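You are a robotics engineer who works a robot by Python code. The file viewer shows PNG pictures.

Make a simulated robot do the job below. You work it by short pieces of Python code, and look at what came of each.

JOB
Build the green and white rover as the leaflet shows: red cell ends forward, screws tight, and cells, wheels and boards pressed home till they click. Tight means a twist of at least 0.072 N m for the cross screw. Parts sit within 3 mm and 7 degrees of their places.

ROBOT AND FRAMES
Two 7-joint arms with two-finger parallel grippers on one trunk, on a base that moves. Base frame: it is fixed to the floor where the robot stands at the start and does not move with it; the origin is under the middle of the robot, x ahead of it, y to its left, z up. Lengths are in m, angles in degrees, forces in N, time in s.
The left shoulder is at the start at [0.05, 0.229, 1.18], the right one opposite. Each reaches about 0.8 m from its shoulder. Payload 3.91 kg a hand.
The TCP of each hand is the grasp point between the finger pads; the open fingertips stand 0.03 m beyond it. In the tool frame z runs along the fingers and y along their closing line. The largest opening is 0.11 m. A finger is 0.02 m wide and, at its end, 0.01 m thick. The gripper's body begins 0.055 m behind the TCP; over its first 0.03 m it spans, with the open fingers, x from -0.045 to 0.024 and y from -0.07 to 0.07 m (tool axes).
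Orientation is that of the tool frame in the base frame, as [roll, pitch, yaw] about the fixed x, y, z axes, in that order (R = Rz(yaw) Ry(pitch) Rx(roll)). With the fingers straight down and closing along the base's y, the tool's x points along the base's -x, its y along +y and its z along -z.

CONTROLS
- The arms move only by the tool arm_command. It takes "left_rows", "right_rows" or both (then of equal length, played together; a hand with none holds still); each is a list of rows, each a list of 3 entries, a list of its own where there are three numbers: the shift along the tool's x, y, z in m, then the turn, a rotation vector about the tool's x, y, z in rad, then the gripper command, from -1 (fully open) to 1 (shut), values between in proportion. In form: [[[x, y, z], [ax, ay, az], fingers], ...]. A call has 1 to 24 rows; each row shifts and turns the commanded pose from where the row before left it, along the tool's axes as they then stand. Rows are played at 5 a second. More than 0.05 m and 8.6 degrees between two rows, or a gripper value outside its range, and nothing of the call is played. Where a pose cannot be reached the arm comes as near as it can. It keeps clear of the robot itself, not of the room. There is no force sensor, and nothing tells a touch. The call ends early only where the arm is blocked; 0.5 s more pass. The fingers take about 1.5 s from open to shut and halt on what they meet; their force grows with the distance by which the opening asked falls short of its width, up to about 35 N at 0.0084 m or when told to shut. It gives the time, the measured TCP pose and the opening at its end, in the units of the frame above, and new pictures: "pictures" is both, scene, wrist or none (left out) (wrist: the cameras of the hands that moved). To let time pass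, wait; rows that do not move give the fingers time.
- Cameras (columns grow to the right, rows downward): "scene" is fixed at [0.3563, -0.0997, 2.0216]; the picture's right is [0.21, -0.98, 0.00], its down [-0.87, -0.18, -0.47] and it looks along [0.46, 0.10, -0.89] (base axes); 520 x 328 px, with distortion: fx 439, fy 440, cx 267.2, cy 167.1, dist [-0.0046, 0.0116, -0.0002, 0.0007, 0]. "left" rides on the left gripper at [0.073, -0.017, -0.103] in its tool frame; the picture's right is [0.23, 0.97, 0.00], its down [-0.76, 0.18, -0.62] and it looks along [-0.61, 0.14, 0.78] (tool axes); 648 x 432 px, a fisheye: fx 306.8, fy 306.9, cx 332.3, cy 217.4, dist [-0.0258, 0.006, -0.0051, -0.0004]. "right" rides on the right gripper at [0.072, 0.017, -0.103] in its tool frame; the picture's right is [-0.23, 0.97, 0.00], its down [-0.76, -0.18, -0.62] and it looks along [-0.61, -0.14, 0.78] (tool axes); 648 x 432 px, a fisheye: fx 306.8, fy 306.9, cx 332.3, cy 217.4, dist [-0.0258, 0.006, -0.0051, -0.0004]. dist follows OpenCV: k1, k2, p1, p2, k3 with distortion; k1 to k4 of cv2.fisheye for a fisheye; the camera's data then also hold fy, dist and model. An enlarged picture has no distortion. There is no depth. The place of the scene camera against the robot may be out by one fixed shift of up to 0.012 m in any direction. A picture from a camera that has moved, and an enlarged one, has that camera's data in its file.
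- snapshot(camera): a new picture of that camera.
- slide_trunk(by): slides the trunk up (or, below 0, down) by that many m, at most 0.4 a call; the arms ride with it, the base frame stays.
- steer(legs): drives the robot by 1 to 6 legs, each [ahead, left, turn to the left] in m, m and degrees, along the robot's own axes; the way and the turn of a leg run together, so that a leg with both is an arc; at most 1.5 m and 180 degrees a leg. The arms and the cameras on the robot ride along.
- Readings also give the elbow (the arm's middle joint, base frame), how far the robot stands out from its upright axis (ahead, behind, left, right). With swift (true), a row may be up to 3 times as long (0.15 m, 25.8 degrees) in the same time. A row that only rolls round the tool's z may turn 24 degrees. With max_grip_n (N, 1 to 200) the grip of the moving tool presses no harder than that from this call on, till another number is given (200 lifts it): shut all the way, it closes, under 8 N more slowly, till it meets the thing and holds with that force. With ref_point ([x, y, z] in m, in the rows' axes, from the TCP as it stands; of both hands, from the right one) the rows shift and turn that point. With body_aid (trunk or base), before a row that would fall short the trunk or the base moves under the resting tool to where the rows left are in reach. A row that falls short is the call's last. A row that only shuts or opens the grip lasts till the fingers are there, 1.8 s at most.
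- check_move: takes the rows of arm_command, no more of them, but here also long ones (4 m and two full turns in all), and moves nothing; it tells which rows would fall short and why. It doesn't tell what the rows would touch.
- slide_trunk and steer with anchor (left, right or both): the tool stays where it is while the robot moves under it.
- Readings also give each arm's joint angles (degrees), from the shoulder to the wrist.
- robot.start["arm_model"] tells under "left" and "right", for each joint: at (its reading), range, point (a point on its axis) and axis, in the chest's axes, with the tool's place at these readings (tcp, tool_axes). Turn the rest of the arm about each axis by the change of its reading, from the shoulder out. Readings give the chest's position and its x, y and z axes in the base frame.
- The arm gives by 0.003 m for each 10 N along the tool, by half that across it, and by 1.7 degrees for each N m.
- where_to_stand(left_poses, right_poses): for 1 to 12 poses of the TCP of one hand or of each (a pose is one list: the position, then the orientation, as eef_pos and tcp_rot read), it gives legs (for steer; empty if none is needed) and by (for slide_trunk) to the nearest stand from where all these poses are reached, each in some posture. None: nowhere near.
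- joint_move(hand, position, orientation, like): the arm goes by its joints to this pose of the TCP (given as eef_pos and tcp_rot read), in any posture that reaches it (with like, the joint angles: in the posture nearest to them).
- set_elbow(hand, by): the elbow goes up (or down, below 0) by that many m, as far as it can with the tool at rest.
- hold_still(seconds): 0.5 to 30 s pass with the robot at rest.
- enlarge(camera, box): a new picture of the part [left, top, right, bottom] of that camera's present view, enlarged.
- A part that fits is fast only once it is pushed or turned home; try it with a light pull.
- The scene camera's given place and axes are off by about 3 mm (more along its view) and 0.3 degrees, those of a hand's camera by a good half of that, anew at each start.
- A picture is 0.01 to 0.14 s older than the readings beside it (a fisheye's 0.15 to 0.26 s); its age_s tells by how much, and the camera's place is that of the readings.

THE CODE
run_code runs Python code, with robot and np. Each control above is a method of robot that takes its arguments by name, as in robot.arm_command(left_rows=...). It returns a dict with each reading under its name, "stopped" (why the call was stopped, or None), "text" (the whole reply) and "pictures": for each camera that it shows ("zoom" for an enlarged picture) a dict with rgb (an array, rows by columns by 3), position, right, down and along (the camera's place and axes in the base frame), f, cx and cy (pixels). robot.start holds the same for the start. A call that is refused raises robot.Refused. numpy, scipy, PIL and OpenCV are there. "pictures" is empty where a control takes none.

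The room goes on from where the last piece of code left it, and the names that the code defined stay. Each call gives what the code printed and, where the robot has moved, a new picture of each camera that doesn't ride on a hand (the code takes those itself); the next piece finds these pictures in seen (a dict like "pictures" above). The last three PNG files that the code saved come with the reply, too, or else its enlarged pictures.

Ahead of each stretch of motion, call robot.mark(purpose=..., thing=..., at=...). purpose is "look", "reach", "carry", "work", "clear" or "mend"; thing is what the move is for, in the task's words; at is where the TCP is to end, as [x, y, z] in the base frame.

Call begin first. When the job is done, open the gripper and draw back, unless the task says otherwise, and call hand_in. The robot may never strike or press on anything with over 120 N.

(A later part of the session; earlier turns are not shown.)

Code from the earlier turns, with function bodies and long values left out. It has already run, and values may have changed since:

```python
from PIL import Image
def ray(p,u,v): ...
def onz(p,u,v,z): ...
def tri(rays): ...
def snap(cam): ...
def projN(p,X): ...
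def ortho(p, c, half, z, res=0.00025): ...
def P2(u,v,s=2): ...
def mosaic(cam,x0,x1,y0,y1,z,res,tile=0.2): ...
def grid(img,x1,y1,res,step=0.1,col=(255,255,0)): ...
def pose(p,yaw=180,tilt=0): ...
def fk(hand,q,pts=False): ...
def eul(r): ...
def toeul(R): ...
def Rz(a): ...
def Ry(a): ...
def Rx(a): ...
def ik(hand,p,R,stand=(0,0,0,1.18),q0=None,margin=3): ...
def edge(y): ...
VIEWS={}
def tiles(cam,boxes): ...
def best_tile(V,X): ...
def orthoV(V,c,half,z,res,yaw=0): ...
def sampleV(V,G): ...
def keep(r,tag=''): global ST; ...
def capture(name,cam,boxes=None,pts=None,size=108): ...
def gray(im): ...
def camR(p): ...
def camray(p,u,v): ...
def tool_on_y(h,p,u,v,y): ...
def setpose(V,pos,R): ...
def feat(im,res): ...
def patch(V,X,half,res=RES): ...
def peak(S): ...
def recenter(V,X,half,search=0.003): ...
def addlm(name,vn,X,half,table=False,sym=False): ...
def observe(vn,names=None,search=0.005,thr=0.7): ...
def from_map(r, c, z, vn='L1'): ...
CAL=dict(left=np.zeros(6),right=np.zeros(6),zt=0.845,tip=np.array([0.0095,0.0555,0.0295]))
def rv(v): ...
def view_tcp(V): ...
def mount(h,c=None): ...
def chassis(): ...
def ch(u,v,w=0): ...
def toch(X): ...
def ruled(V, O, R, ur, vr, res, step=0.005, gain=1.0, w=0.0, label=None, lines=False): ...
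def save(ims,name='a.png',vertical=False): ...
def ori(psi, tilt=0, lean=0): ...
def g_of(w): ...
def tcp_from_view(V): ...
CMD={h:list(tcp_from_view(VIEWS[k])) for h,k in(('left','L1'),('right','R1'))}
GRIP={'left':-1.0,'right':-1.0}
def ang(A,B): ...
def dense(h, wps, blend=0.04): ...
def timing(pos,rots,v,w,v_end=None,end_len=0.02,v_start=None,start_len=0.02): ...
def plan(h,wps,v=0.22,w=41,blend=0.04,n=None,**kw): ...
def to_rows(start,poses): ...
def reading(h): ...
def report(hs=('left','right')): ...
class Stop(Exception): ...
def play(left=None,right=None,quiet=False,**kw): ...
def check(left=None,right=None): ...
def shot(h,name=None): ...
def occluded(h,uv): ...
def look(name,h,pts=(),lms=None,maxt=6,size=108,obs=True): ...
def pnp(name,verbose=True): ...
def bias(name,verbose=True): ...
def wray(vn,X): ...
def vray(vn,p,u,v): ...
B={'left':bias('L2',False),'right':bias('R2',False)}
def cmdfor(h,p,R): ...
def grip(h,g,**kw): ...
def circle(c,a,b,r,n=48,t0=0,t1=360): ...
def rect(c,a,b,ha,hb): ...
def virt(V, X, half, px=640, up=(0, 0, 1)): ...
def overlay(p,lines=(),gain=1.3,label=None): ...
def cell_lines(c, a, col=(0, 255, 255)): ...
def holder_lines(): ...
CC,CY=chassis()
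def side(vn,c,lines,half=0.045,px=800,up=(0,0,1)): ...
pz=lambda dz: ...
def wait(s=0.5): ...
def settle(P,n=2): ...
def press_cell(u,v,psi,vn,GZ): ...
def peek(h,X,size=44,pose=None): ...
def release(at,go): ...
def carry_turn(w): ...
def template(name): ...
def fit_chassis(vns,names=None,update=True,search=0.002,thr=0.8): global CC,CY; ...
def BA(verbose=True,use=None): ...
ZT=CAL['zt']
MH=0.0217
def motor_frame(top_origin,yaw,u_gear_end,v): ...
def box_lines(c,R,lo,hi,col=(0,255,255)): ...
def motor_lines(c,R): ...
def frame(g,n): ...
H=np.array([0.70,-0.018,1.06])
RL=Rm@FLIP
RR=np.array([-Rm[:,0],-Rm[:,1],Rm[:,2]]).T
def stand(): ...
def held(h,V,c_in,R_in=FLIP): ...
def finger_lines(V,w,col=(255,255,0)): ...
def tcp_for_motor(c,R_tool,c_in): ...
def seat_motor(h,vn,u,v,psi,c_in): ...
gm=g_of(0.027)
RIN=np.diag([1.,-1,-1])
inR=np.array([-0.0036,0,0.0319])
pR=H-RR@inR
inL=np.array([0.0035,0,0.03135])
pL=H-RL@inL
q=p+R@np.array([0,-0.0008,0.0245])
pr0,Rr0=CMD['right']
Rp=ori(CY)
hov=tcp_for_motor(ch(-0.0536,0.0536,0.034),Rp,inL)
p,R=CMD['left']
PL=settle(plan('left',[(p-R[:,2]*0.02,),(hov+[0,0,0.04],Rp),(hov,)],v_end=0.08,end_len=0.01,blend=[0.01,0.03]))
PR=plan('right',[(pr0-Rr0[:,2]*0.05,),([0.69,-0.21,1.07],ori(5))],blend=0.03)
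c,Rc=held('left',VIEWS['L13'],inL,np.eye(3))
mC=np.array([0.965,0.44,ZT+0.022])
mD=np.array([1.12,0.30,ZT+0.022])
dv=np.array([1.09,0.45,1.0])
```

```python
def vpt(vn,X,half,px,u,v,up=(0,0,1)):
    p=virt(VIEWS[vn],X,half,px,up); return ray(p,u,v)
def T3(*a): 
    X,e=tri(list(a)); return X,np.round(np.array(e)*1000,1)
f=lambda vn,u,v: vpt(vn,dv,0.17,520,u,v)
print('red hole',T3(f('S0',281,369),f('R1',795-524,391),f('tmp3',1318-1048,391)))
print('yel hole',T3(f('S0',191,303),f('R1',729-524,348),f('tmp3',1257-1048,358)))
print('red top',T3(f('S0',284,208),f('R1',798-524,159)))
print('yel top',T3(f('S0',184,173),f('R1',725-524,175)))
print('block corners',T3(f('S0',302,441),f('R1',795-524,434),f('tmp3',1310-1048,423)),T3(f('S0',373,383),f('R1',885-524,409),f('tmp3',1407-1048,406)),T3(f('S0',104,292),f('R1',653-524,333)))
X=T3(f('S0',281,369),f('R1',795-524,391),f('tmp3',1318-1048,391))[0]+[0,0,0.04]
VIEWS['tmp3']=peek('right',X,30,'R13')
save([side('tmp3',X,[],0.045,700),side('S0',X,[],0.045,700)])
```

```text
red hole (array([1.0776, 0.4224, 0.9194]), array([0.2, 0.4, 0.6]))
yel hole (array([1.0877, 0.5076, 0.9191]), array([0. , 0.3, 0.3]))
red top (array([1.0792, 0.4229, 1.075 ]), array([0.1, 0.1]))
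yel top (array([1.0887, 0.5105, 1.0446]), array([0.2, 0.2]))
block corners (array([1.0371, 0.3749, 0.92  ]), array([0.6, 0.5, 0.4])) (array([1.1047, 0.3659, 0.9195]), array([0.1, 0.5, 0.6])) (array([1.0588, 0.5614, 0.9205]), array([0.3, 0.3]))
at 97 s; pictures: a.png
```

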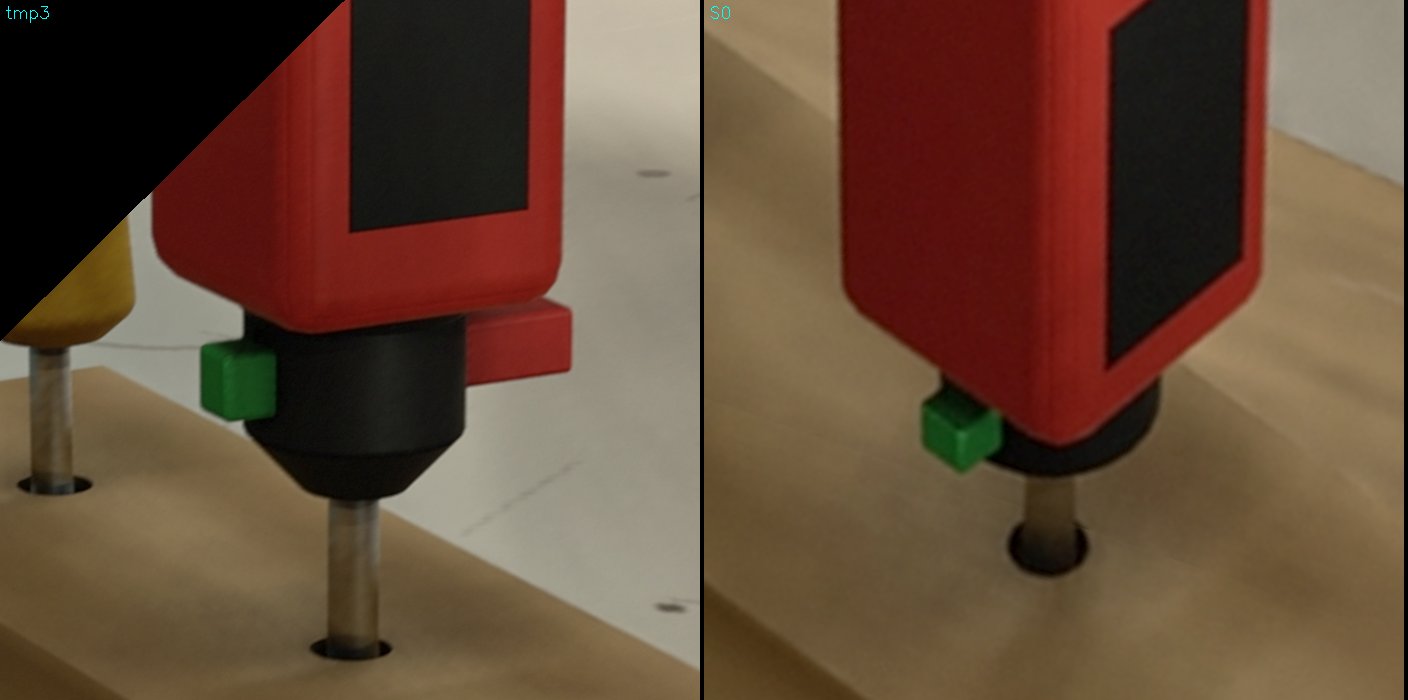

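```python
MC=motor_frame(mC+Rz(-2)@np.array([0,0,0]),-2,0.0315,-0.0038); MC=(MC[0],Rz(-3.3))
MD=motor_frame(mD,3,0.029,0.003); MD=(MD[0],Rz(5.2))
print(MC[0],MD[0])
save([side('S0',MC[0],motor_lines(*MC),0.045,500),side('S0',MD[0],motor_lines(*MD),0.045,500)])
def ps(p,R): return [float(x) for x in p]+[float(x) for x in toeul(R)]
need=[(MC[0]+[0,0,0.032],ori(-3)),(MD[0]+[0,0,0.032],ori(5)),([1.079,0.423,1.028],ori(-7)),([1.079,0.423,1.11],ori(-7)),(ch(0.05,0.0536,0.042),ori(5)),(ch(-0.05,-0.0536,0.042),ori(185))]
print(robot.where_to_stand(left_poses=[ps(*n) for n in need])['text'])
for i in range(4): print(i,robot.where_to_stand(left_poses=[ps(*need[i])])['text'].replace('\n',' '))
for st in ((0.31,0.2,-60,1.18),(0.31,0.23,-70,1.18),(0.31,0.2,-50,1.18)):
    print(st,'clear %.3f'%((edge(st[1])-0.011-st[0])*0.996))
    for n in need:
        q,e,a=ik('left',n[0],n[1],st,[90,60,-100,60,-90,80,-100 if n[1][0,0]<0 else 70]); print('  ',np.round(q),round(e,1),round(a,1))
for c in ((0.6,0.3),(0.62,-0.1)):
    im=ruled(VIEWS['S0'],np.array([c[0],c[1],ZT]),Rz(0),(-0.05,0.03),(-0.03,0.03),0.0002,0.01,1.2); 
    Image.fromarray(im).save('b.png' if c[1]>0 else 'c.png')
```

```text
[0.9661 0.4362 0.8603] [1.1186 0.3029 0.8603]
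legs: None
by: None
0 legs: [[0.0, 0.225, 0.0], [0.0, 0.0, -60.0]] by: 0.0
1 legs: None by: None
2 legs: [[0.0, 0.3, 0.0], [0.0, 0.0, -60.0]] by: 0.0
3 legs: [[0.0, 0.3, 0.0], [0.0, 0.0, -60.0]] by: 0.1
(0.31, 0.2, -60, 1.18) clear 0.272
   [  87.  121. -107.   86.  -87.   70. -159.] 0.0 0.0
   [  75.   79.  -99.   35.  -72.   75. -161.] 0.0 0.0
   [  76.  104.  -74.   59.  -90.   92. -169.] 9.3 3.9
   [  55.  105.  -46.   56.  -90.  101. -169.] 13.0 5.0
   [  90.   76. -101.  116.  -95.   80.  -75.] 0.0 0.0
   [  89.   50. -100.  108.  -94.   80.  123.] 0.0 0.0
(0.31, 0.23, -70, 1.18) clear 0.270
   [  82.  132. -108.   87.  -83.   66. -160.] 0.0 0.0
   [  82.   92. -112.   41.  -66.   71. -160.] 0.0 0.0
   [  82.  116.  -81.   61.  -90.   92. -169.] 9.1 3.9
   [  70.  116.  -62.   58.  -90.  101. -169.] 12.7 5.0
   [  89.   88. -101.  118.  -96.   80.  -74.] 0.0 0.0
   [  90.   61. -101.  111.  -94.   80.  125.] 0.0 0.0
(0.31, 0.2, -50, 1.18) clear 0.272
   [  87.  106. -106.   85.  -87.   71. -154.] 0.0 0.0
   [  76.   57.  -92.   18.  -79.   79. -166.] 0.0 0.0
   [ 139.   86. -137.   53.  -90.   93. -169.] 6.3 2.6
   [ 155.   81. -144.   51.  -91.  101. -169.] 10.0 3.7
   [  90.   59. -101.  107.  -93.   80.  -77.] 0.0 0.0
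   [ 88.  35. -99.  97. -93.  81. 118.] 0.0 0.0
at 97 s; pictures: scene, a.png, b.png, c.png
```

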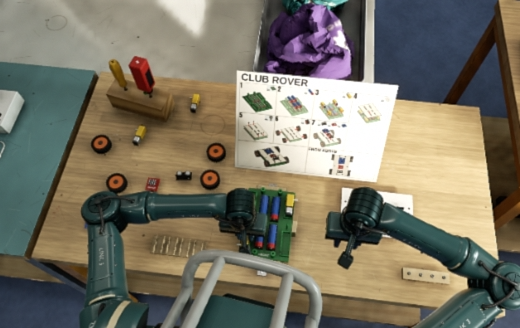

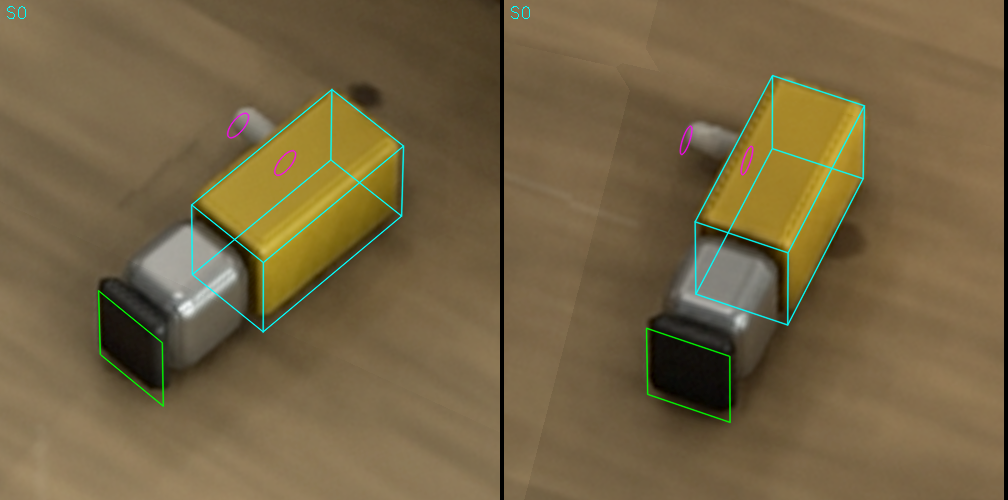

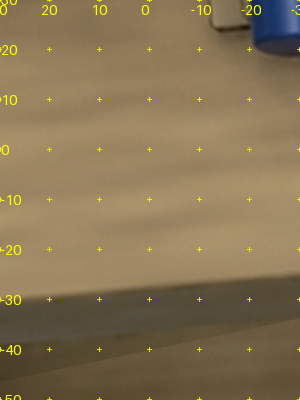

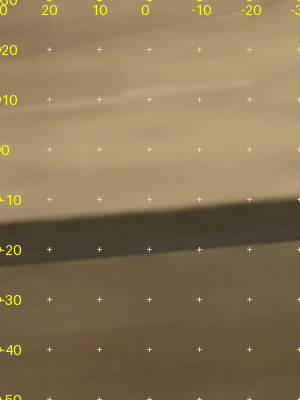

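```python
def edge(y): return 0.599-0.0875*y
FAR=(0.309,0.215,-58.0)
for n in [(MC[0]+[0,0,0.032],ori(-3)),(MD[0]+[0,0,0.032],ori(5,-15)),([1.079,0.423,1.028],ori(173)),([1.079,0.423,1.11],ori(173)),([0.85,0.33,1.0],ori(5))]:
    q,e,a=ik('left',n[0],n[1],FAR+(1.18,),[90,90,-100,70,-90,80,-140 if n[1][0,0]<0 else 10]); print('  ',np.round(q),round(e,1),round(a,1))
def leg_to(x,y,hd):
    x0,y0,h0=ST['robot x, y, heading']; th=hd-h0; d=Rz(-h0)@np.array([x-x0,y-y0,0]); k=1 if abs(th)<1e-3 else np.radians(th/2)/np.sin(np.radians(th/2))
    l=Rz(-th/2)@d*k; return [float(l[0]),float(l[1]),float(th)]
p=CMD['left'][0]
robot.mark(purpose='clear',thing='motor',at=(p+[0,0,0.05]).tolist())
grip('left',gm,quiet=True)
wp=np.array([0.84,0.33,1.0])
robot.mark(purpose='reach',thing='motor',at=wp.tolist())
play(plan('left',[(p+[0,0,0.022],),(p+[0.01,0.02,0.06],),(wp,ori(5),g_of(0.03))],v_start=0.08,start_len=0.01,blend=[0.01,0.04]))
print(leg_to(*FAR))
r=keep(robot.steer(legs=[leg_to(*FAR)],anchor='left'),'steer'); print(r['text'])
```

```text
[  89.  117. -107.   87.  -88.   71. -155.] 0.0 0.0
   [  83.   86. -105.   59.  -89.   59. -141.] 0.0 0.0
   [ 97.  96. -86.  52. -97.  98.   6.] 0.0 0.0
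   [  55.   91.  -24.   46. -112.  112.    2.] 0.0 0.0
   [  90.  125.  -88.  124.  -89.   92. -118.] 0.0 0.0
left t 100.2 pos [0.8412 0.3297 0.9987] err mm [ 1.2 -0.3 -1.3] rot err [-0.09 -0.11 -0.4 ] w 0.03 q [82.5, 49.0, -75.9, 77.1, -96.6, 97.0, -153.5]
[-0.14716040036996503, 0.23886336346327985, -63.1]
t: 109.8
left_eef_pos: [0.8408, 0.3295, 0.9988]
left_tcp_rot: [-180.0, 0.1, -175.0]
left_width: 0.03
left_joint angles: [76.1, 126.2, -80.9, 125.5, -84.6, 83.4, -117.5]
left_elbow: [0.663, 0.5704, 1.2239]
right_eef_pos: [0.3276, -0.1758, 1.0724]
right_tcp_rot: [179.8, -0.2, 121.8]
right_width: 0.03
right_joint angles: [85.4, 52.7, -67.1, 127.4, -80.1, 106.7, -104.0]
right_elbow: [0.0484, -0.243, 1.1705]
trunk travel left (down, up): [-0.4, 0.103]
robot x, y, heading: [0.3065, 0.2144, -57.7]
stands out: [0.388, 0.295, 0.56, 0.531]
chest position: [0.3068, 0.2164, 1.1793]
chest axes: [[0.5321, -0.8467, 0.0], [0.8467, 0.5321, -0.0001], [0.0, 0.0, 1.0]]
at 110 s; pictures: scene
```

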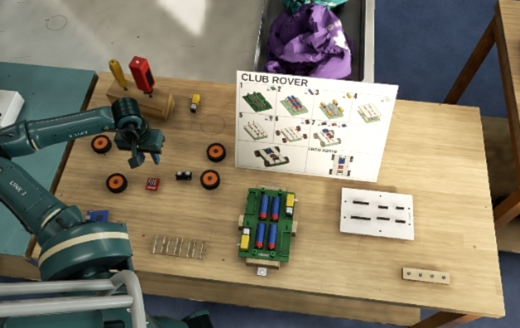

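```python
def resync(hs=('left','right')):
    for h in hs:
        p,R=reading(h); CMD[h]=[p,R]
    ST['cmd']={h:(CMD[h][0].copy(),CMD[h][1].copy()) for h in CMD}
resync()
look('L14','left',[MC[0],MD[0]],maxt=5)
BA(1); bias('L14'); ZT=CAL['zt']; print(chassis())
save([ruled(VIEWS[k],np.r_[MC[0][:2],ZT+MH],MC[1],(-0.04,0.04),(-0.02,0.025),0.00015,0.01,1.2,0.0,'C'+k) for k in('L14','S0')]+[ruled(VIEWS[k],np.r_[MD[0][:2],ZT+MH],MD[1],(-0.04,0.04),(-0.02,0.025),0.00015,0.01,1.2,0.0,'D'+k) for k in('L14','S0')],'b.png')
save([VIEWS['L14']['base']['rgb'],shot('right')['rgb']])
```

```text
L14 seen {'k4': (0.99, [-2.4, -1.9]), 'w1': (0.84, [0.8, 0.7]), 'w2': (0.86, [0.4, 1.7]), 'w3': (0.95, [-1.5, -1.0]), 'drv': (0.94, [-0.4, -0.6])}
left mm [0.22 0.57 0.04] deg [-0.086 -0.118 -0.024] sd [0.29 0.17 0.67]
right mm [ 0.48 -0.22 -0.48] deg [-0.07  -0.159  0.255] sd [0.32 0.21 0.69]
zt 0.8497 +-0.0007 tip [0.0097 0.0559 0.0298] rms mm 0.11 worst [('L14', 'k4', 0.39), ('S0', 'k4', 0.36), ('L1', 'k4', 0.35), ('L1', 'w1', 0.33)]
L14 tcp [0.8414 0.3302 0.9999] bias mm [0.58 0.74 1.09] deg [-0.05  0.08 -0.23]
(array([ 0.7602, -0.0122,  0.8883]), np.float64(5.052174081354253))
at 110 s; pictures: b.png, a.png
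```

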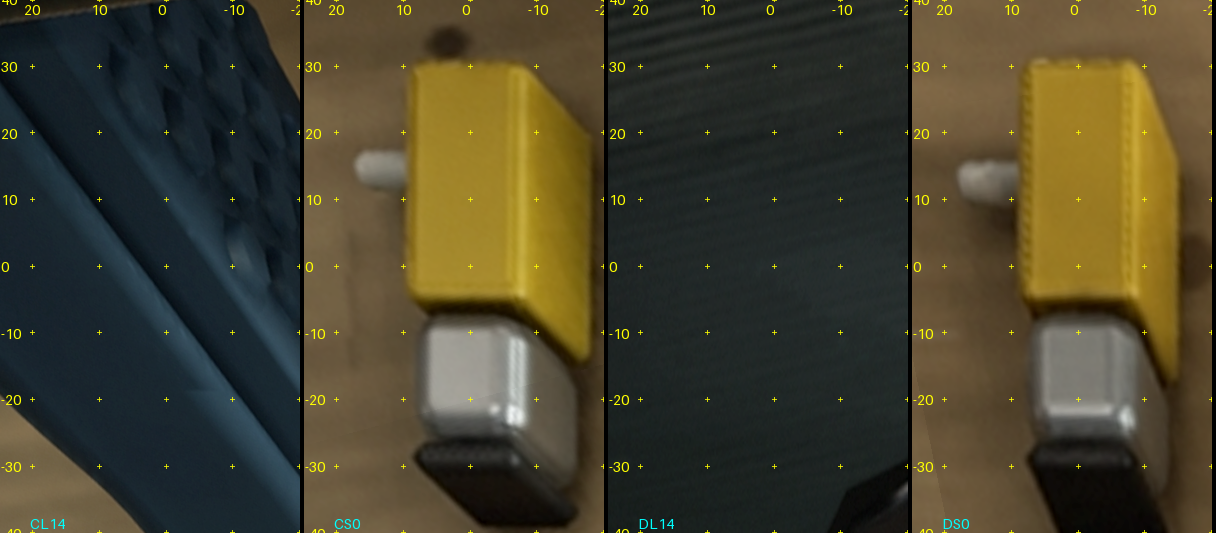

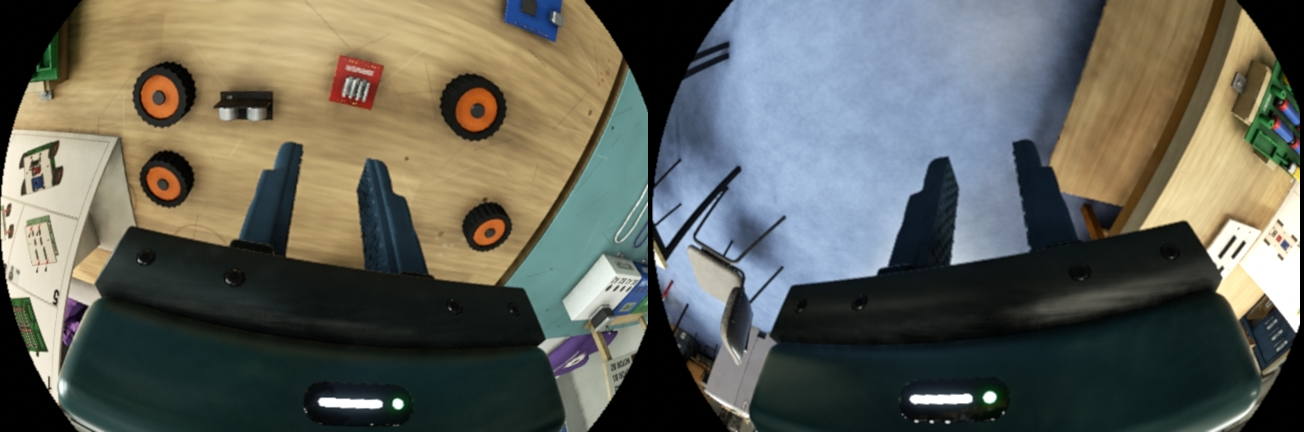

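```python
B['left']=bias('L14',False)
MC[0][2]=MD[0][2]=ZT+MH/2
inL=np.array([-0.0033,0,0.03135])
pg,Rg=cmdfor('left',tcp_for_motor(MC[0],ori(-3.3),inL),ori(-3.3))
P=settle(plan('left',[(pg+[0,0,0.06],Rg),(pg,)],v_end=0.06,end_len=0.015,blend=0.05),1)
print(check(P)['text'])
robot.mark(purpose='reach',thing='motor',at=pg.tolist())
play(P); grip('left',1.0,max_grip_n=25)
VIEWS['tmp']=peek('left',[MC[0]-[0.012,0,0]],108)
p,R=tcp_from_view(VIEWS['tmp']); print('motor in hand',R.T@(MC[0]-p))
c,Rc=held('left',VIEWS['tmp'],inL)
save([side('tmp',c,motor_lines(c,Rc),0.04,640,up=Rc[:,0])])
```

```text
every row is in reach
left t 112.1 pos [0.9621 0.4344 0.8927] err mm [-0.1 -1.2  1.9] rot err [-0.17 -0.31 -0.13] w 0.03 q [77.1, 116.2, -102.5, 88.2, -82.9, 65.8, -155.5]
left t 113.4 pos [0.9621 0.4344 0.8926] err mm [-0.1 -1.2  1.8] rot err [-0.17 -0.31 -0.13] w 0.0179 q [77.1, 116.2, -102.5, 88.1, -82.9, 65.8, -155.5]
motor in hand [-0.0038  0.0015  0.0314]
at 113 s; pictures: scene, a.png
```

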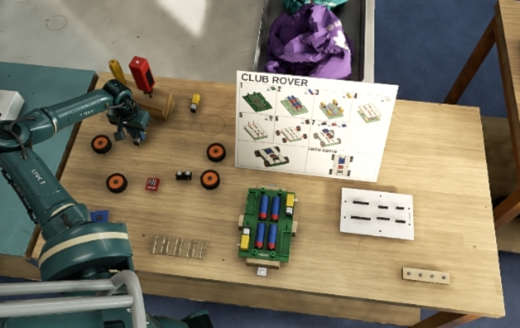

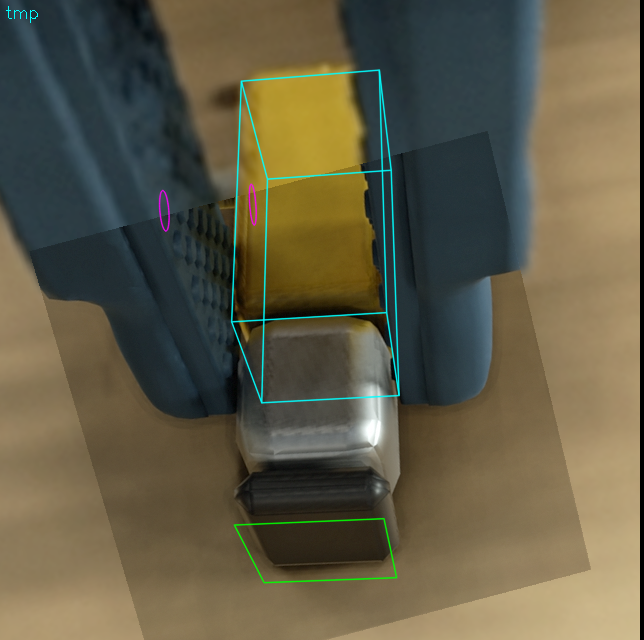

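```python
inL=np.array([-0.005,0,0.0314])
B['left']=(np.array([0.0005,0.0,0.001]),rv(np.radians([-0.1,0,-0.2])))
hov,Rh=cmdfor('left',tcp_for_motor(ch(0.0536,0.0536,0.034),ori(CY),inL),ori(CY))
p=CMD['left'][0]
P=settle(plan('left',[(p+[-0.003,0,0.04],),(p+[-0.04,-0.05,0.095],),(hov+[0,0,0.04],Rh),(hov,)],v_start=0.08,v_end=0.08,start_len=0.01,end_len=0.01,blend=[0.02,0.04,0.03]))
robot.mark(purpose='carry',thing='motor',at=hov.tolist())
play(P)
look('L15','left',[ch(0.025,0.054,0.02),ch(0.089,-0.024,0.022)],maxt=3); pnp('L15')
fit_chassis(['L15'],['pRL','pRR'])
c,Rc=held('left',VIEWS['L15'],inL); print('motor in chassis',toch(c),toeul(Rz(CY).T@Rc))
save([side('L15',ch(0.04,0.05,0.015),motor_lines(c,Rc)+holder_lines(),0.036,700,up=(1,0,0))])
```

```text
left t 116.9 pos [0.8034 0.0456 0.9548] err mm [-0.3  1.3  2.2] rot err [-0.2  -0.01  0.04] w 0.0179 q [75.4, 70.2, -78.8, 112.3, -95.5, 89.3, -75.3]
L15 seen {'sc2': (0.95, [1.1, -0.1]), 'w1': (0.76, [0.6, 0.2]), 'w3': (0.77, [1.0, -1.4]), 'drv': (0.94, [0.8, -0.3])}
L15 n 4 dn [-0.86 -0.31  0.33] [0.01 0.02 0.01] err {'sc2': 0.29, 'w1': 0.18, 'w3': 0.46, 'drv': 0.04}
L15 tcp [0.803  0.0456 0.9548] bias mm [-0.72  1.29  2.22] deg [-0.19  0.09  0.04]
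chassis marks {'L15pRR': (0.99, [0.59, 0.53])}
chassis [ 0.761  -0.0127  0.8882] 4.956
motor in chassis [0.0518 0.0544 0.0352] [-0.0795  0.0977  0.2369]
at 117 s; pictures: scene, a.png
```

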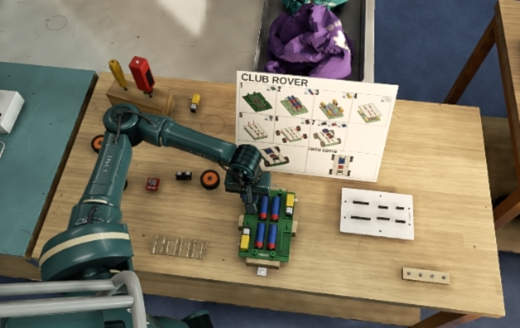

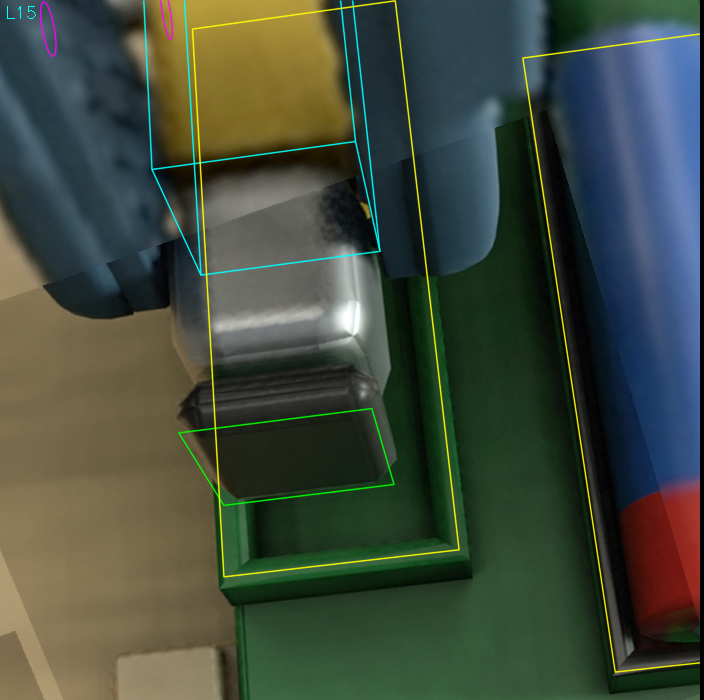

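```python
at=seat_motor('left','L15',0.0536,0.0536,CY,inL)
VIEWS['tmp']=peek('left',[ch(0.03,0.054,0.015)],108)
save([side('tmp',ch(0.04,0.05,0.015),holder_lines(),0.036,560,up=(1,0,0))])
Rd=ori(5.2,-12); tipD=MD[0]+MD[1]@np.array([-0.0033,0,MH/2-0.008]); pD=tipD-Rd[:,2]*0.030
p=CMD['left'][0]
B['left']=(np.array([0.0,0.0,0.0012]),rv(np.radians([-0.1,0,-0.1])))
pg,Rg=cmdfor('left',pD,Rd)
PD=plan('left',[(p+[0,0,0.022],),(p+[0.005,0.04,0.06],),([0.90,0.275,0.98],ori(5,-5)),(pg+[-0.01,0,0.05],Rg,g_of(0.03)),(pg+[0,0,0.03],)],v_start=0.08,start_len=0.01,v_end=0.1,end_len=0.0,blend=[0.01,0.04,0.08,0.02])
print(check(PD+[(pg,Rg,0)])['text'])
```

```text
left t 118.4 pos [0.8037 0.0436 0.933 ] err mm [-1.8 -0.   5.6] rot err [-0.37 -0.13 -0.02] w 0.0179 q [72.9, 69.6, -80.0, 111.4, -97.9, 86.4, -75.6]
every row is in reach
at 118 s; pictures: scene, a.png
```

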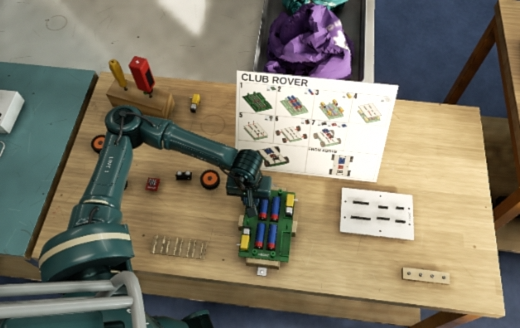

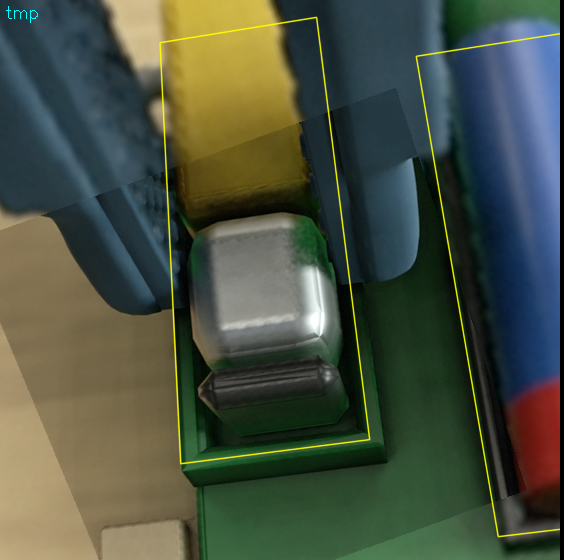

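```python
look('L16','left',[ch(0.03,0.054,0.015),ch(0.07,0.054,0.015),ch(0.089,-0.024,0.022)],maxt=3); pnp('L16')
fit_chassis(['L16'],['pRR'])
c,Rc=held('left',VIEWS['L16'],inL); print('motor in chassis',toch(c),toeul(Rz(CY).T@Rc))
VIEWS['tmp']=peek('right',[ch(0.05,0.054,0.015)],30)
def speek(X,size=30):
    base=snap('scene'); V=dict(cam='scene',base=base,z=[],state=dict(ST)); setpose(V,VIEWS['S0']['pos'],VIEWS['S0']['R'])
    for x in np.atleast_2d(X):
        uv=projN(base,x); V['z']+=tiles('scene',[[uv[0]-size*0.8,uv[1]-size/2,uv[0]+size*0.8,uv[1]+size/2]])
    setpose(V,VIEWS['S0']['pos'],VIEWS['S0']['R']); return V
VIEWS['tmp2']=speek(ch(0.05,0.054,0.015),50)
ML=motor_lines(ch(0.0536,0.0536,MH/2),Rz(CY))
save([side('L16',ch(0.05,0.05,0.015),ML+holder_lines(),0.04,700,up=(1,0,0)),side('tmp',ch(0.05,0.05,0.015),ML,0.05,450),side('tmp2',ch(0.05,0.05,0.015),ML,0.05,450)])
```

```text
L16 seen {'sc2': (0.96, [0.4, -0.5]), 'drv': (0.94, [0.9, -0.2])}
L16 n 2 dn [-0.41  0.64 -0.17] [-0.01  0.    0.04] err {'sc2': 0.07, 'drv': 0.21}
L16 tcp [0.8036 0.0444 0.933 ] bias mm [-1.9   0.75  5.59] deg [-0.38 -0.11  0.1 ]
chassis marks {'L16pRR': (0.99, [-0.14, -0.4])}
chassis [ 0.7609 -0.0131  0.8882] 4.956
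motor in chassis [0.0526 0.0534 0.0134] [-0.2128 -0.1831  0.0627]
at 118 s; pictures: a.png
```

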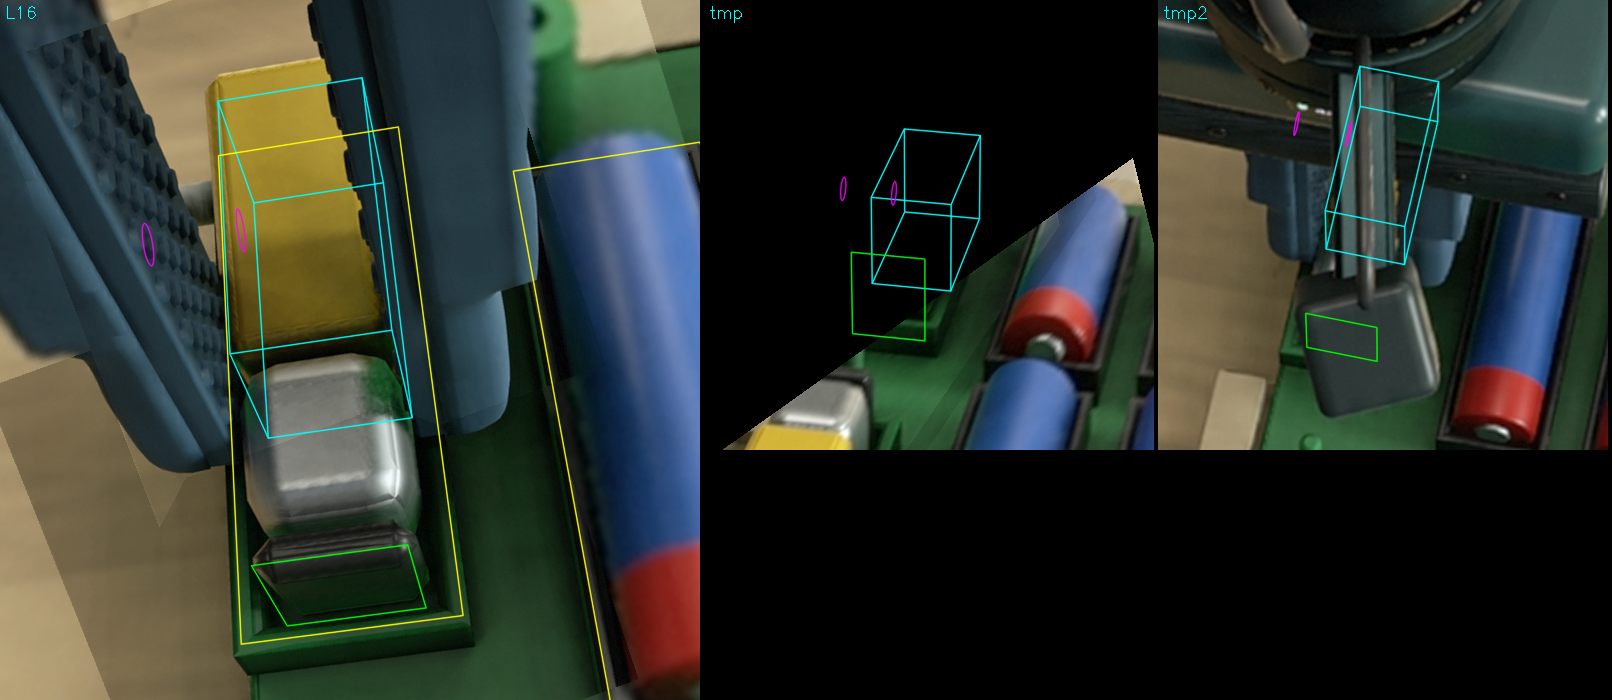

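```python
U=Rz(CY)[:,0]
p=CMD['left'][0]; R=CMD['left'][1]
robot.mark(purpose='mend',thing='motor',at=(p-U*0.0022).tolist())
play(settle([(p-U*0.0011+[0,0,0.001],R,1.0),(p-U*0.0022+[0,0,0.001],R,1.0),(p-U*0.0022,R,1.0)]))
look('L17','left',[ch(0.03,0.054,0.015),ch(0.07,0.054,0.015),ch(0.089,-0.024,0.022)],maxt=2); pnp('L17')
fit_chassis(['L17'],['pRR'])
c,Rc=held('left',VIEWS['L17'],inL); print('motor in chassis',toch(c),toeul(Rz(CY).T@Rc))
ML=motor_lines(ch(0.0536,0.0536,MH/2),Rz(CY))
save([side('L17',ch(0.05,0.05,0.015),ML+holder_lines(),0.04,700,up=(1,0,0))])
```

```text
left t 119.5 pos [0.8035 0.0435 0.9329] err mm [0.2 0.1 5.5] rot err [-0.37 -0.13  0.18] w 0.0179 q [72.9, 69.5, -79.9, 111.5, -98.0, 86.5, -75.3]
L17 seen {'sc2': (0.96, [0.2, -0.5]), 'drv': (0.94, [0.5, -0.6])}
L17 n 2 dn [-0.23  0.49  0.03] [0.   0.   0.03] err {'sc2': 0.05, 'drv': 0.09}
L17 tcp [0.8035 0.0442 0.9331] bias mm [0.21 0.76 5.72] deg [-0.37 -0.15  0.25]
chassis marks {'L17pRR': (0.99, [0.3, -0.15])}
chassis [ 0.7612 -0.0132  0.8882] 4.956
motor in chassis [0.0523 0.0535 0.0136] [-0.1977 -0.2183  0.2134]
at 120 s; pictures: scene, a.png
```

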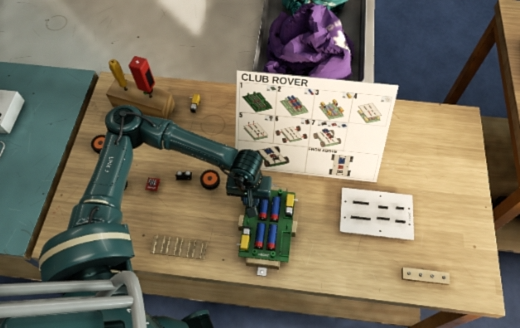

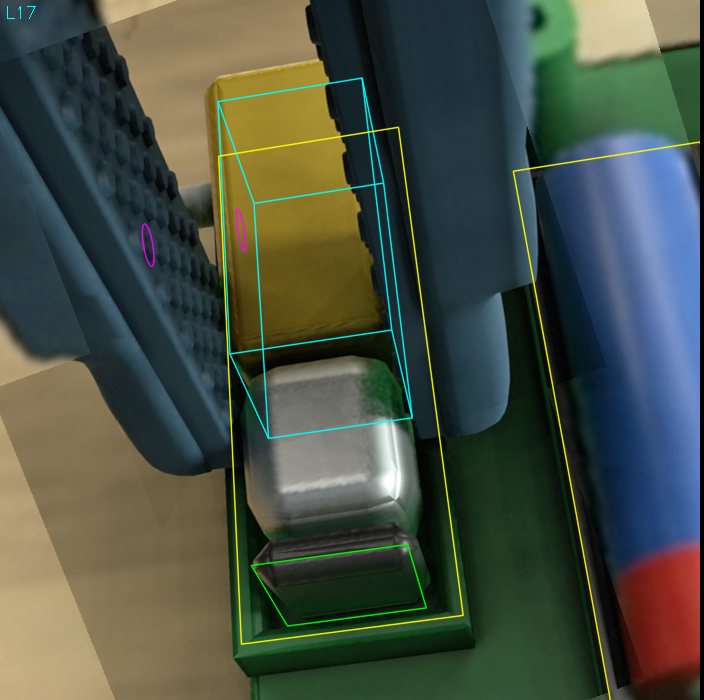

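```python
p=CMD['left'][0]; R=CMD['left'][1]
q=p-U*0.001+[0,0,0.003]
robot.mark(purpose='mend',thing='motor',at=q.tolist())
play(settle([(p+[0,0,0.002]-U*0.0005,R,1.0),(q,R,1.0),(q,R,1.0),(q,R,gm)],1))
look('L18','left',[ch(0.03,0.054,0.015),ch(0.07,0.054,0.015),ch(0.089,-0.024,0.022)],maxt=2); pnp('L18')
fit_chassis(['L18'],['pRR'])
ML=motor_lines(ch(0.0536,0.0536,MH/2),Rz(CY))
save([side('L18',ch(0.05,0.05,0.015),ML+holder_lines(),0.04,700,up=(1,0,0))])
```

```text
left t 120.8 pos [0.802  0.0429 0.9326] err mm [-0.3 -0.4  2.2] rot err [-0.3   0.18  0.08] w 0.0272 q [72.8, 69.5, -79.8, 111.7, -97.8, 86.6, -75.3]
L18 seen {'sc2': (0.95, [0.1, -0.4]), 'drv': (0.94, [0.6, -0.0])}
L18 n 2 dn [-0.17  0.5  -0.2 ] [-0.01  0.    0.03] err {'sc2': 0.07, 'drv': 0.13}
L18 tcp [0.8019 0.0441 0.9327] bias mm [-0.45  0.78  2.29] deg [-0.28  0.2   0.08]
chassis marks {'L18pRR': (0.99, [-0.53, 0.44])}
chassis [ 0.7606 -0.0128  0.8882] 4.956
at 121 s; pictures: scene, a.png
```

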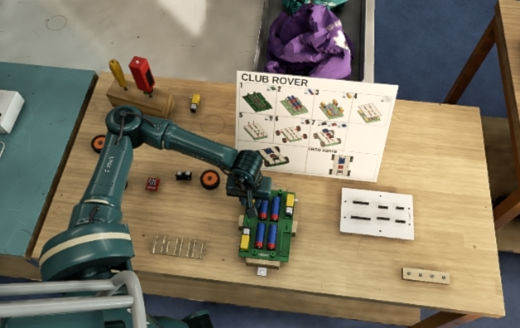

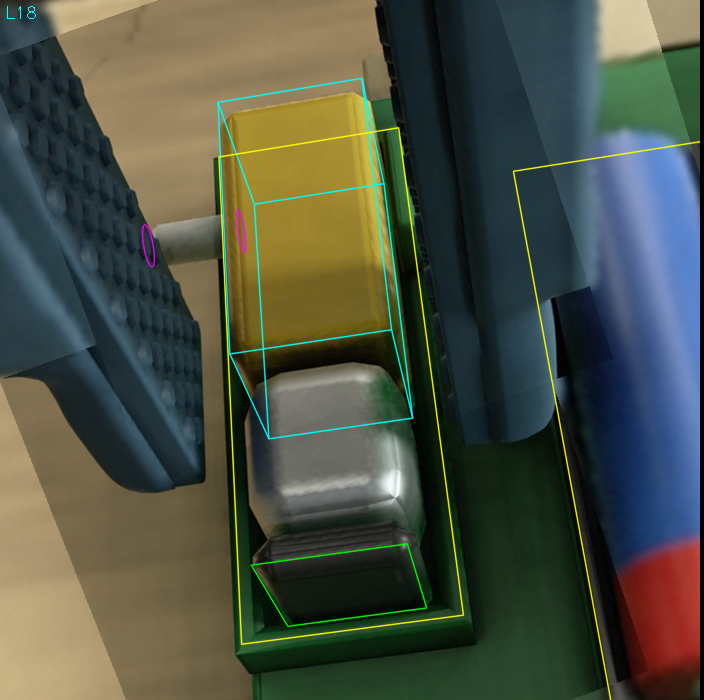

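```python
p=CMD['left'][0]
B['left']=(np.array([0.0,0.0,0.0018]),rv(np.radians([-0.15,0,-0.1])))
pg,Rg=cmdfor('left',pD,Rd)
PD=plan('left',[(p+[0,0,0.022],),(p+[0.005,0.04,0.06],),([0.90,0.275,0.98],ori(5,-5)),(pg+[-0.01,0,0.055],Rg,g_of(0.03)),(pg+[0,0,0.025],)],v_start=0.08,start_len=0.01,v_end=0.1,end_len=0.0,blend=[0.01,0.04,0.08,0.02])
robot.mark(purpose='reach',thing='motor',at=pg.tolist())
play(settle(PD))
look('L19','left',[MD[0],[1.078,0.423,0.93]],maxt=2); pnp('L19')
save([ruled(VIEWS['L19'],np.r_[MD[0][:2],ZT+MH],MD[1],(-0.04,0.04),(-0.02,0.025),0.00015,0.01,1.2,0.0,'D'),VIEWS['L19']['base']['rgb']])
```

```text
left t 124.4 pos [1.1099 0.3011 0.9175] err mm [ 0.8 -1.   1.6] rot err [-0.08  0.31  0.22] w 0.0303 q [67.6, 86.7, -81.3, 60.1, -91.6, 68.2, -141.7]
L19 seen {}
L19 n 0 dn [0. 0. 0.] [0. 0. 0.] err {}
L19 tcp [1.1102 0.3012 0.9179] bias mm [ 1.09 -0.86  1.95] deg [-0.1   0.27  0.2 ]
at 124 s; pictures: scene, a.png
```

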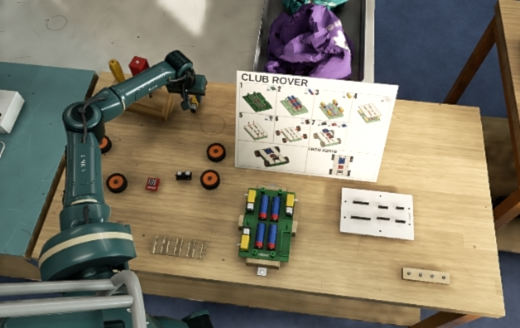

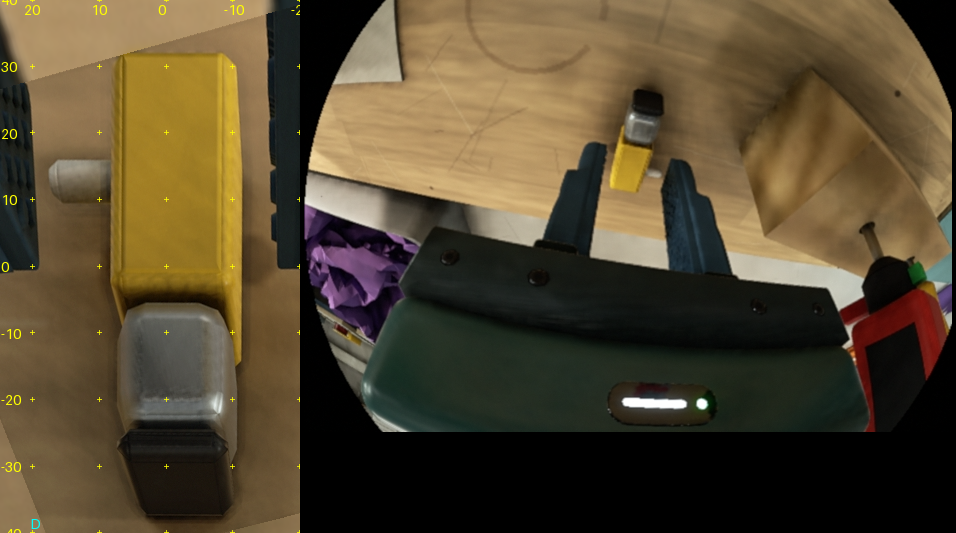

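```python
MD=(MD[0]+MD[1]@np.array([0.0017,-0.0011,0]),MD[1])
tipD=MD[0]+MD[1]@np.array([-0.003,0,MH/2-0.008]); pD=tipD-Rd[:,2]*0.030
B['left']=bias('L19',False)
pg,Rg=cmdfor('left',pD,Rd)
play(settle(plan('left',[(pg,Rg)],v=0.05),1)); grip('left',1.0,max_grip_n=25)
inD=Rd.T@(MD[0]-pD); RinD=Rd.T@MD[1]
Rp=Rz(CY+180)@RinD.T
B['left']=(np.array([0.0,0.0005,0.002]),rv(np.radians([-0.15,0,0])))
hov,Rh=cmdfor('left',tcp_for_motor(ch(-0.0536,-0.054,0.034),Rp,inD),Rp)
p=CMD['left'][0]
P=settle(plan('left',[(p+[-0.003,0,0.04],),([1.04,0.28,0.985],ori(10,-12)),([0.88,0.24,1.0],ori(45,-12)),([0.78,0.09,1.0],ori(115,-12)),(hov+[0,0,0.04],Rh),(hov,)],v_start=0.08,v_end=0.08,start_len=0.01,end_len=0.01,blend=[0.02,0.05,0.06,0.06,0.02]))
print(len(P),check(P)['text'])
robot.mark(purpose='carry',thing='motor',at=hov.tolist())
play(P)
look('L20','left',[ch(-0.028,-0.054,0.02),ch(-0.07,-0.054,0.02),ch(-0.089,0.0,0.015)],maxt=3); pnp('L20')
fit_chassis(['L20'],['pFL','pFR','front'])
c,Rc=held('left',VIEWS['L20'],inD,RinD); print('motor in chassis',toch(c),toeul(Rz(CY).T@Rc))
def tab_lines(): return [(rect(ch(su*0.072,sv*0.042,0.0165),Rz(CY)[:,0],Rz(CY)[:,1],0.008,0.00125),(255,128,0)) for su in(1,-1) for sv in(1,-1)]
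save([side('L20',ch(-0.05,-0.05,0.02),motor_lines(c,Rc)+holder_lines()+tab_lines(),0.042,800,up=(-1,0,0))])
```

```text
left t 125.6 pos [1.1091 0.3019 0.8911] err mm [-1.  -0.1  0.3] rot err [ 0.03 -0.02 -0.08] w 0.0303 q [64.4, 85.3, -82.9, 58.6, -89.8, 63.4, -142.2]
left t 126.6 pos [1.1091 0.302  0.8911] err mm [-1.  -0.   0.3] rot err [0.02 0.08 0.02] w 0.018 q [64.4, 85.3, -82.9, 58.7, -89.8, 63.4, -142.2]
31 every row is in reach
left t 133.3 pos [ 0.7204 -0.0701  0.9557] err mm [-0.7  0.9  3.3] rot err [-0.05  0.01 -0.28] w 0.018 q [75.3, 47.5, -77.3, 97.6, -88.4, 88.8, 111.4]
L20 seen {'k1': (0.87, [-1.4, 0.7]), 'sc2': (0.85, [-0.9, 1.3])}
L20 n 2 dn [ 0.45 -0.13 -0.94] [-0.02 -0.   -0.02] err {'k1': 0.13, 'sc2': 0.19}
L20 tcp [ 0.72   -0.07    0.9549] bias mm [-1.13  1.01  2.48] deg [-0.01 -0.06 -0.3 ]
chassis marks {'L20pFL': (0.93, [0.07, -0.89]), 'L20front': (0.97, [-0.0, -0.83])}
chassis [ 0.7607 -0.0137  0.8882] 4.946
motor in chassis [-0.0547 -0.0524  0.0345] [ -0.1349   0.0685 179.7115]
at 133 s; pictures: scene, a.png
```

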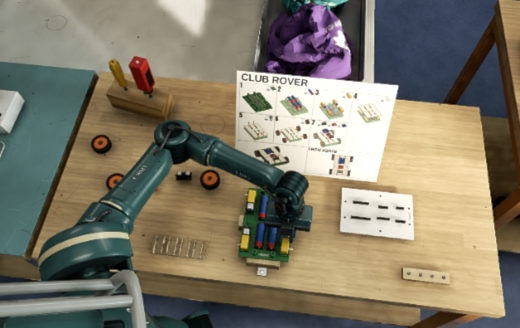

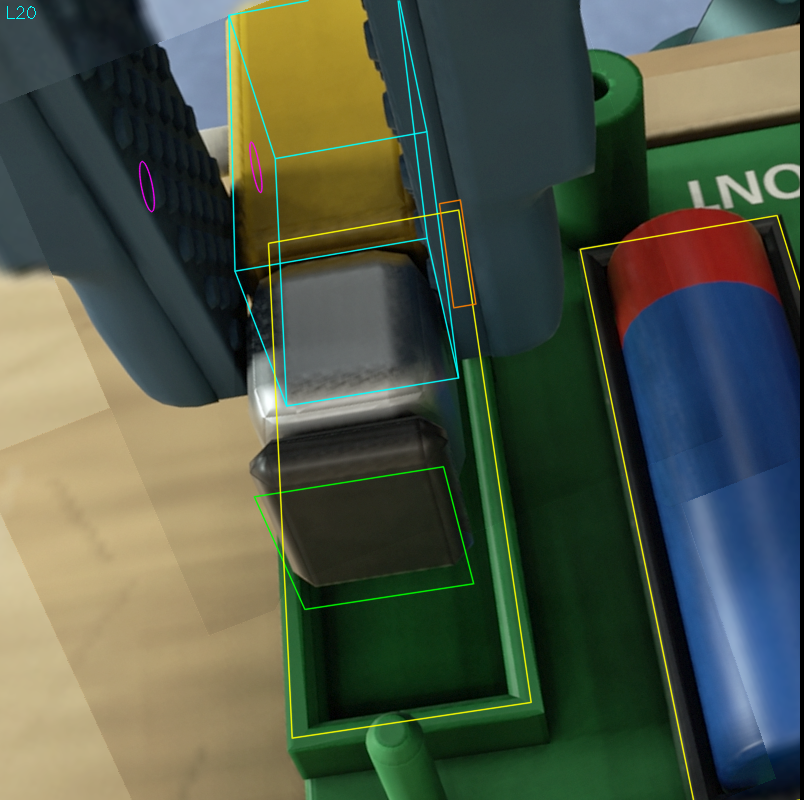

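```python
inD2=inD+RinD@np.array([0.0011,0,0.001])
B['left']=bias('L20',False); Rp=Rz(CY+180)@RinD.T
at=lambda w: cmdfor('left',tcp_for_motor(ch(-0.0536,-0.0536,w),Rp,inD2),Rp)
robot.mark(purpose='carry',thing='motor',at=at(MH/2)[0].tolist())
play(settle(plan('left',[at(0.031),at(MH/2)],v=0.03,blend=0.002),1))
look('L21','left',[ch(-0.028,-0.054,0.015),ch(-0.07,-0.054,0.015),ch(-0.089,0.0,0.015)],maxt=2); pnp('L21')
fit_chassis(['L21'],['pFL','front'])
c,Rc=held('left',VIEWS['L21'],inD2,RinD); print('motor in chassis',toch(c),toeul(Rz(CY).T@Rc))
ML=motor_lines(ch(-0.0536,-0.0536,MH/2),Rz(CY+180))
save([side('L21',ch(-0.05,-0.05,0.015),ML+holder_lines(),0.04,640,up=(-1,0,0))])
```

```text
left t 134.8 pos [ 0.7229 -0.07    0.93  ] err mm [-0.5  1.9  2.2] rot err [ 0.38 -0.02 -0.23] w 0.018 q [73.0, 47.1, -78.2, 96.0, -90.1, 86.5, 110.2]
L21 seen {'sc2': (0.8, [0.4, 0.7])}
L21 n 1 dn [-0.45 -0.44 -0.19] [-0.01  0.    0.01] err {'sc2': 0.03}
L21 tcp [ 0.7223 -0.0713  0.93  ] bias mm [-1.09  0.57  2.27] deg [ 0.38 -0.03 -0.21]
chassis marks {'L21front': (0.82, [1.3, -0.73])}
chassis [ 0.7621 -0.0143  0.8882] 4.946
motor in chassis [-0.0549 -0.0531  0.0106] [  -0.3946    0.0072 -179.9078]
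at 135 s; pictures: scene, a.png
```

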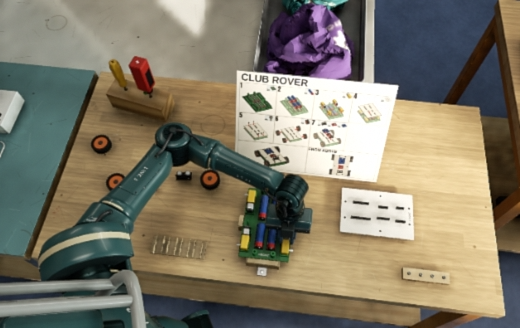

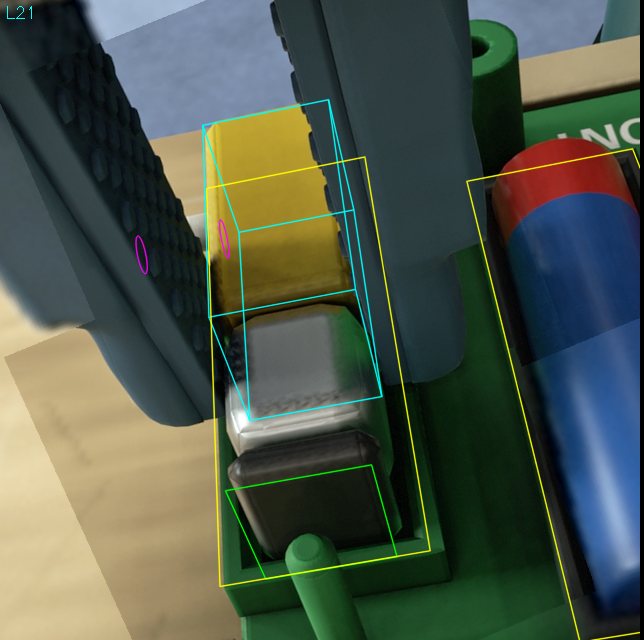

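```python
DT=np.array([1.079,0.423,1.075])
save([ruled(VIEWS['S0'],DT,Rz(-6.6),(-0.035,0.035),(-0.035,0.035),0.00015,0.01,1.2,0.0,'top'),ruled(VIEWS['S0'],np.array([1.0776,0.4224,0.92]),Rz(-6.6),(-0.04,0.04),(-0.06,0.02),0.00017,0.01,1.2,0.0,'hole')])
p=CMD['left'][0]
Rv=ori(173.4); pv=DT-[0,0,0.05]
PV=plan('left',[(p+[0,0,0.022],),(p+[0.0,0.02,0.07],),([0.86,0.22,1.13],ori(178)),(pv+[0,0,0.105],Rv,g_of(0.058)),(pv+[0,0,0.085],)],v_start=0.08,start_len=0.01,blend=[0.01,0.04,0.1,0.015])
print(len(PV),check(PV+[(pv,Rv,0),(pv+[0,0,0.09],Rv,0)])['text'])
```

```text
19 every row is in reach
at 135 s; pictures: scene, a.png
```

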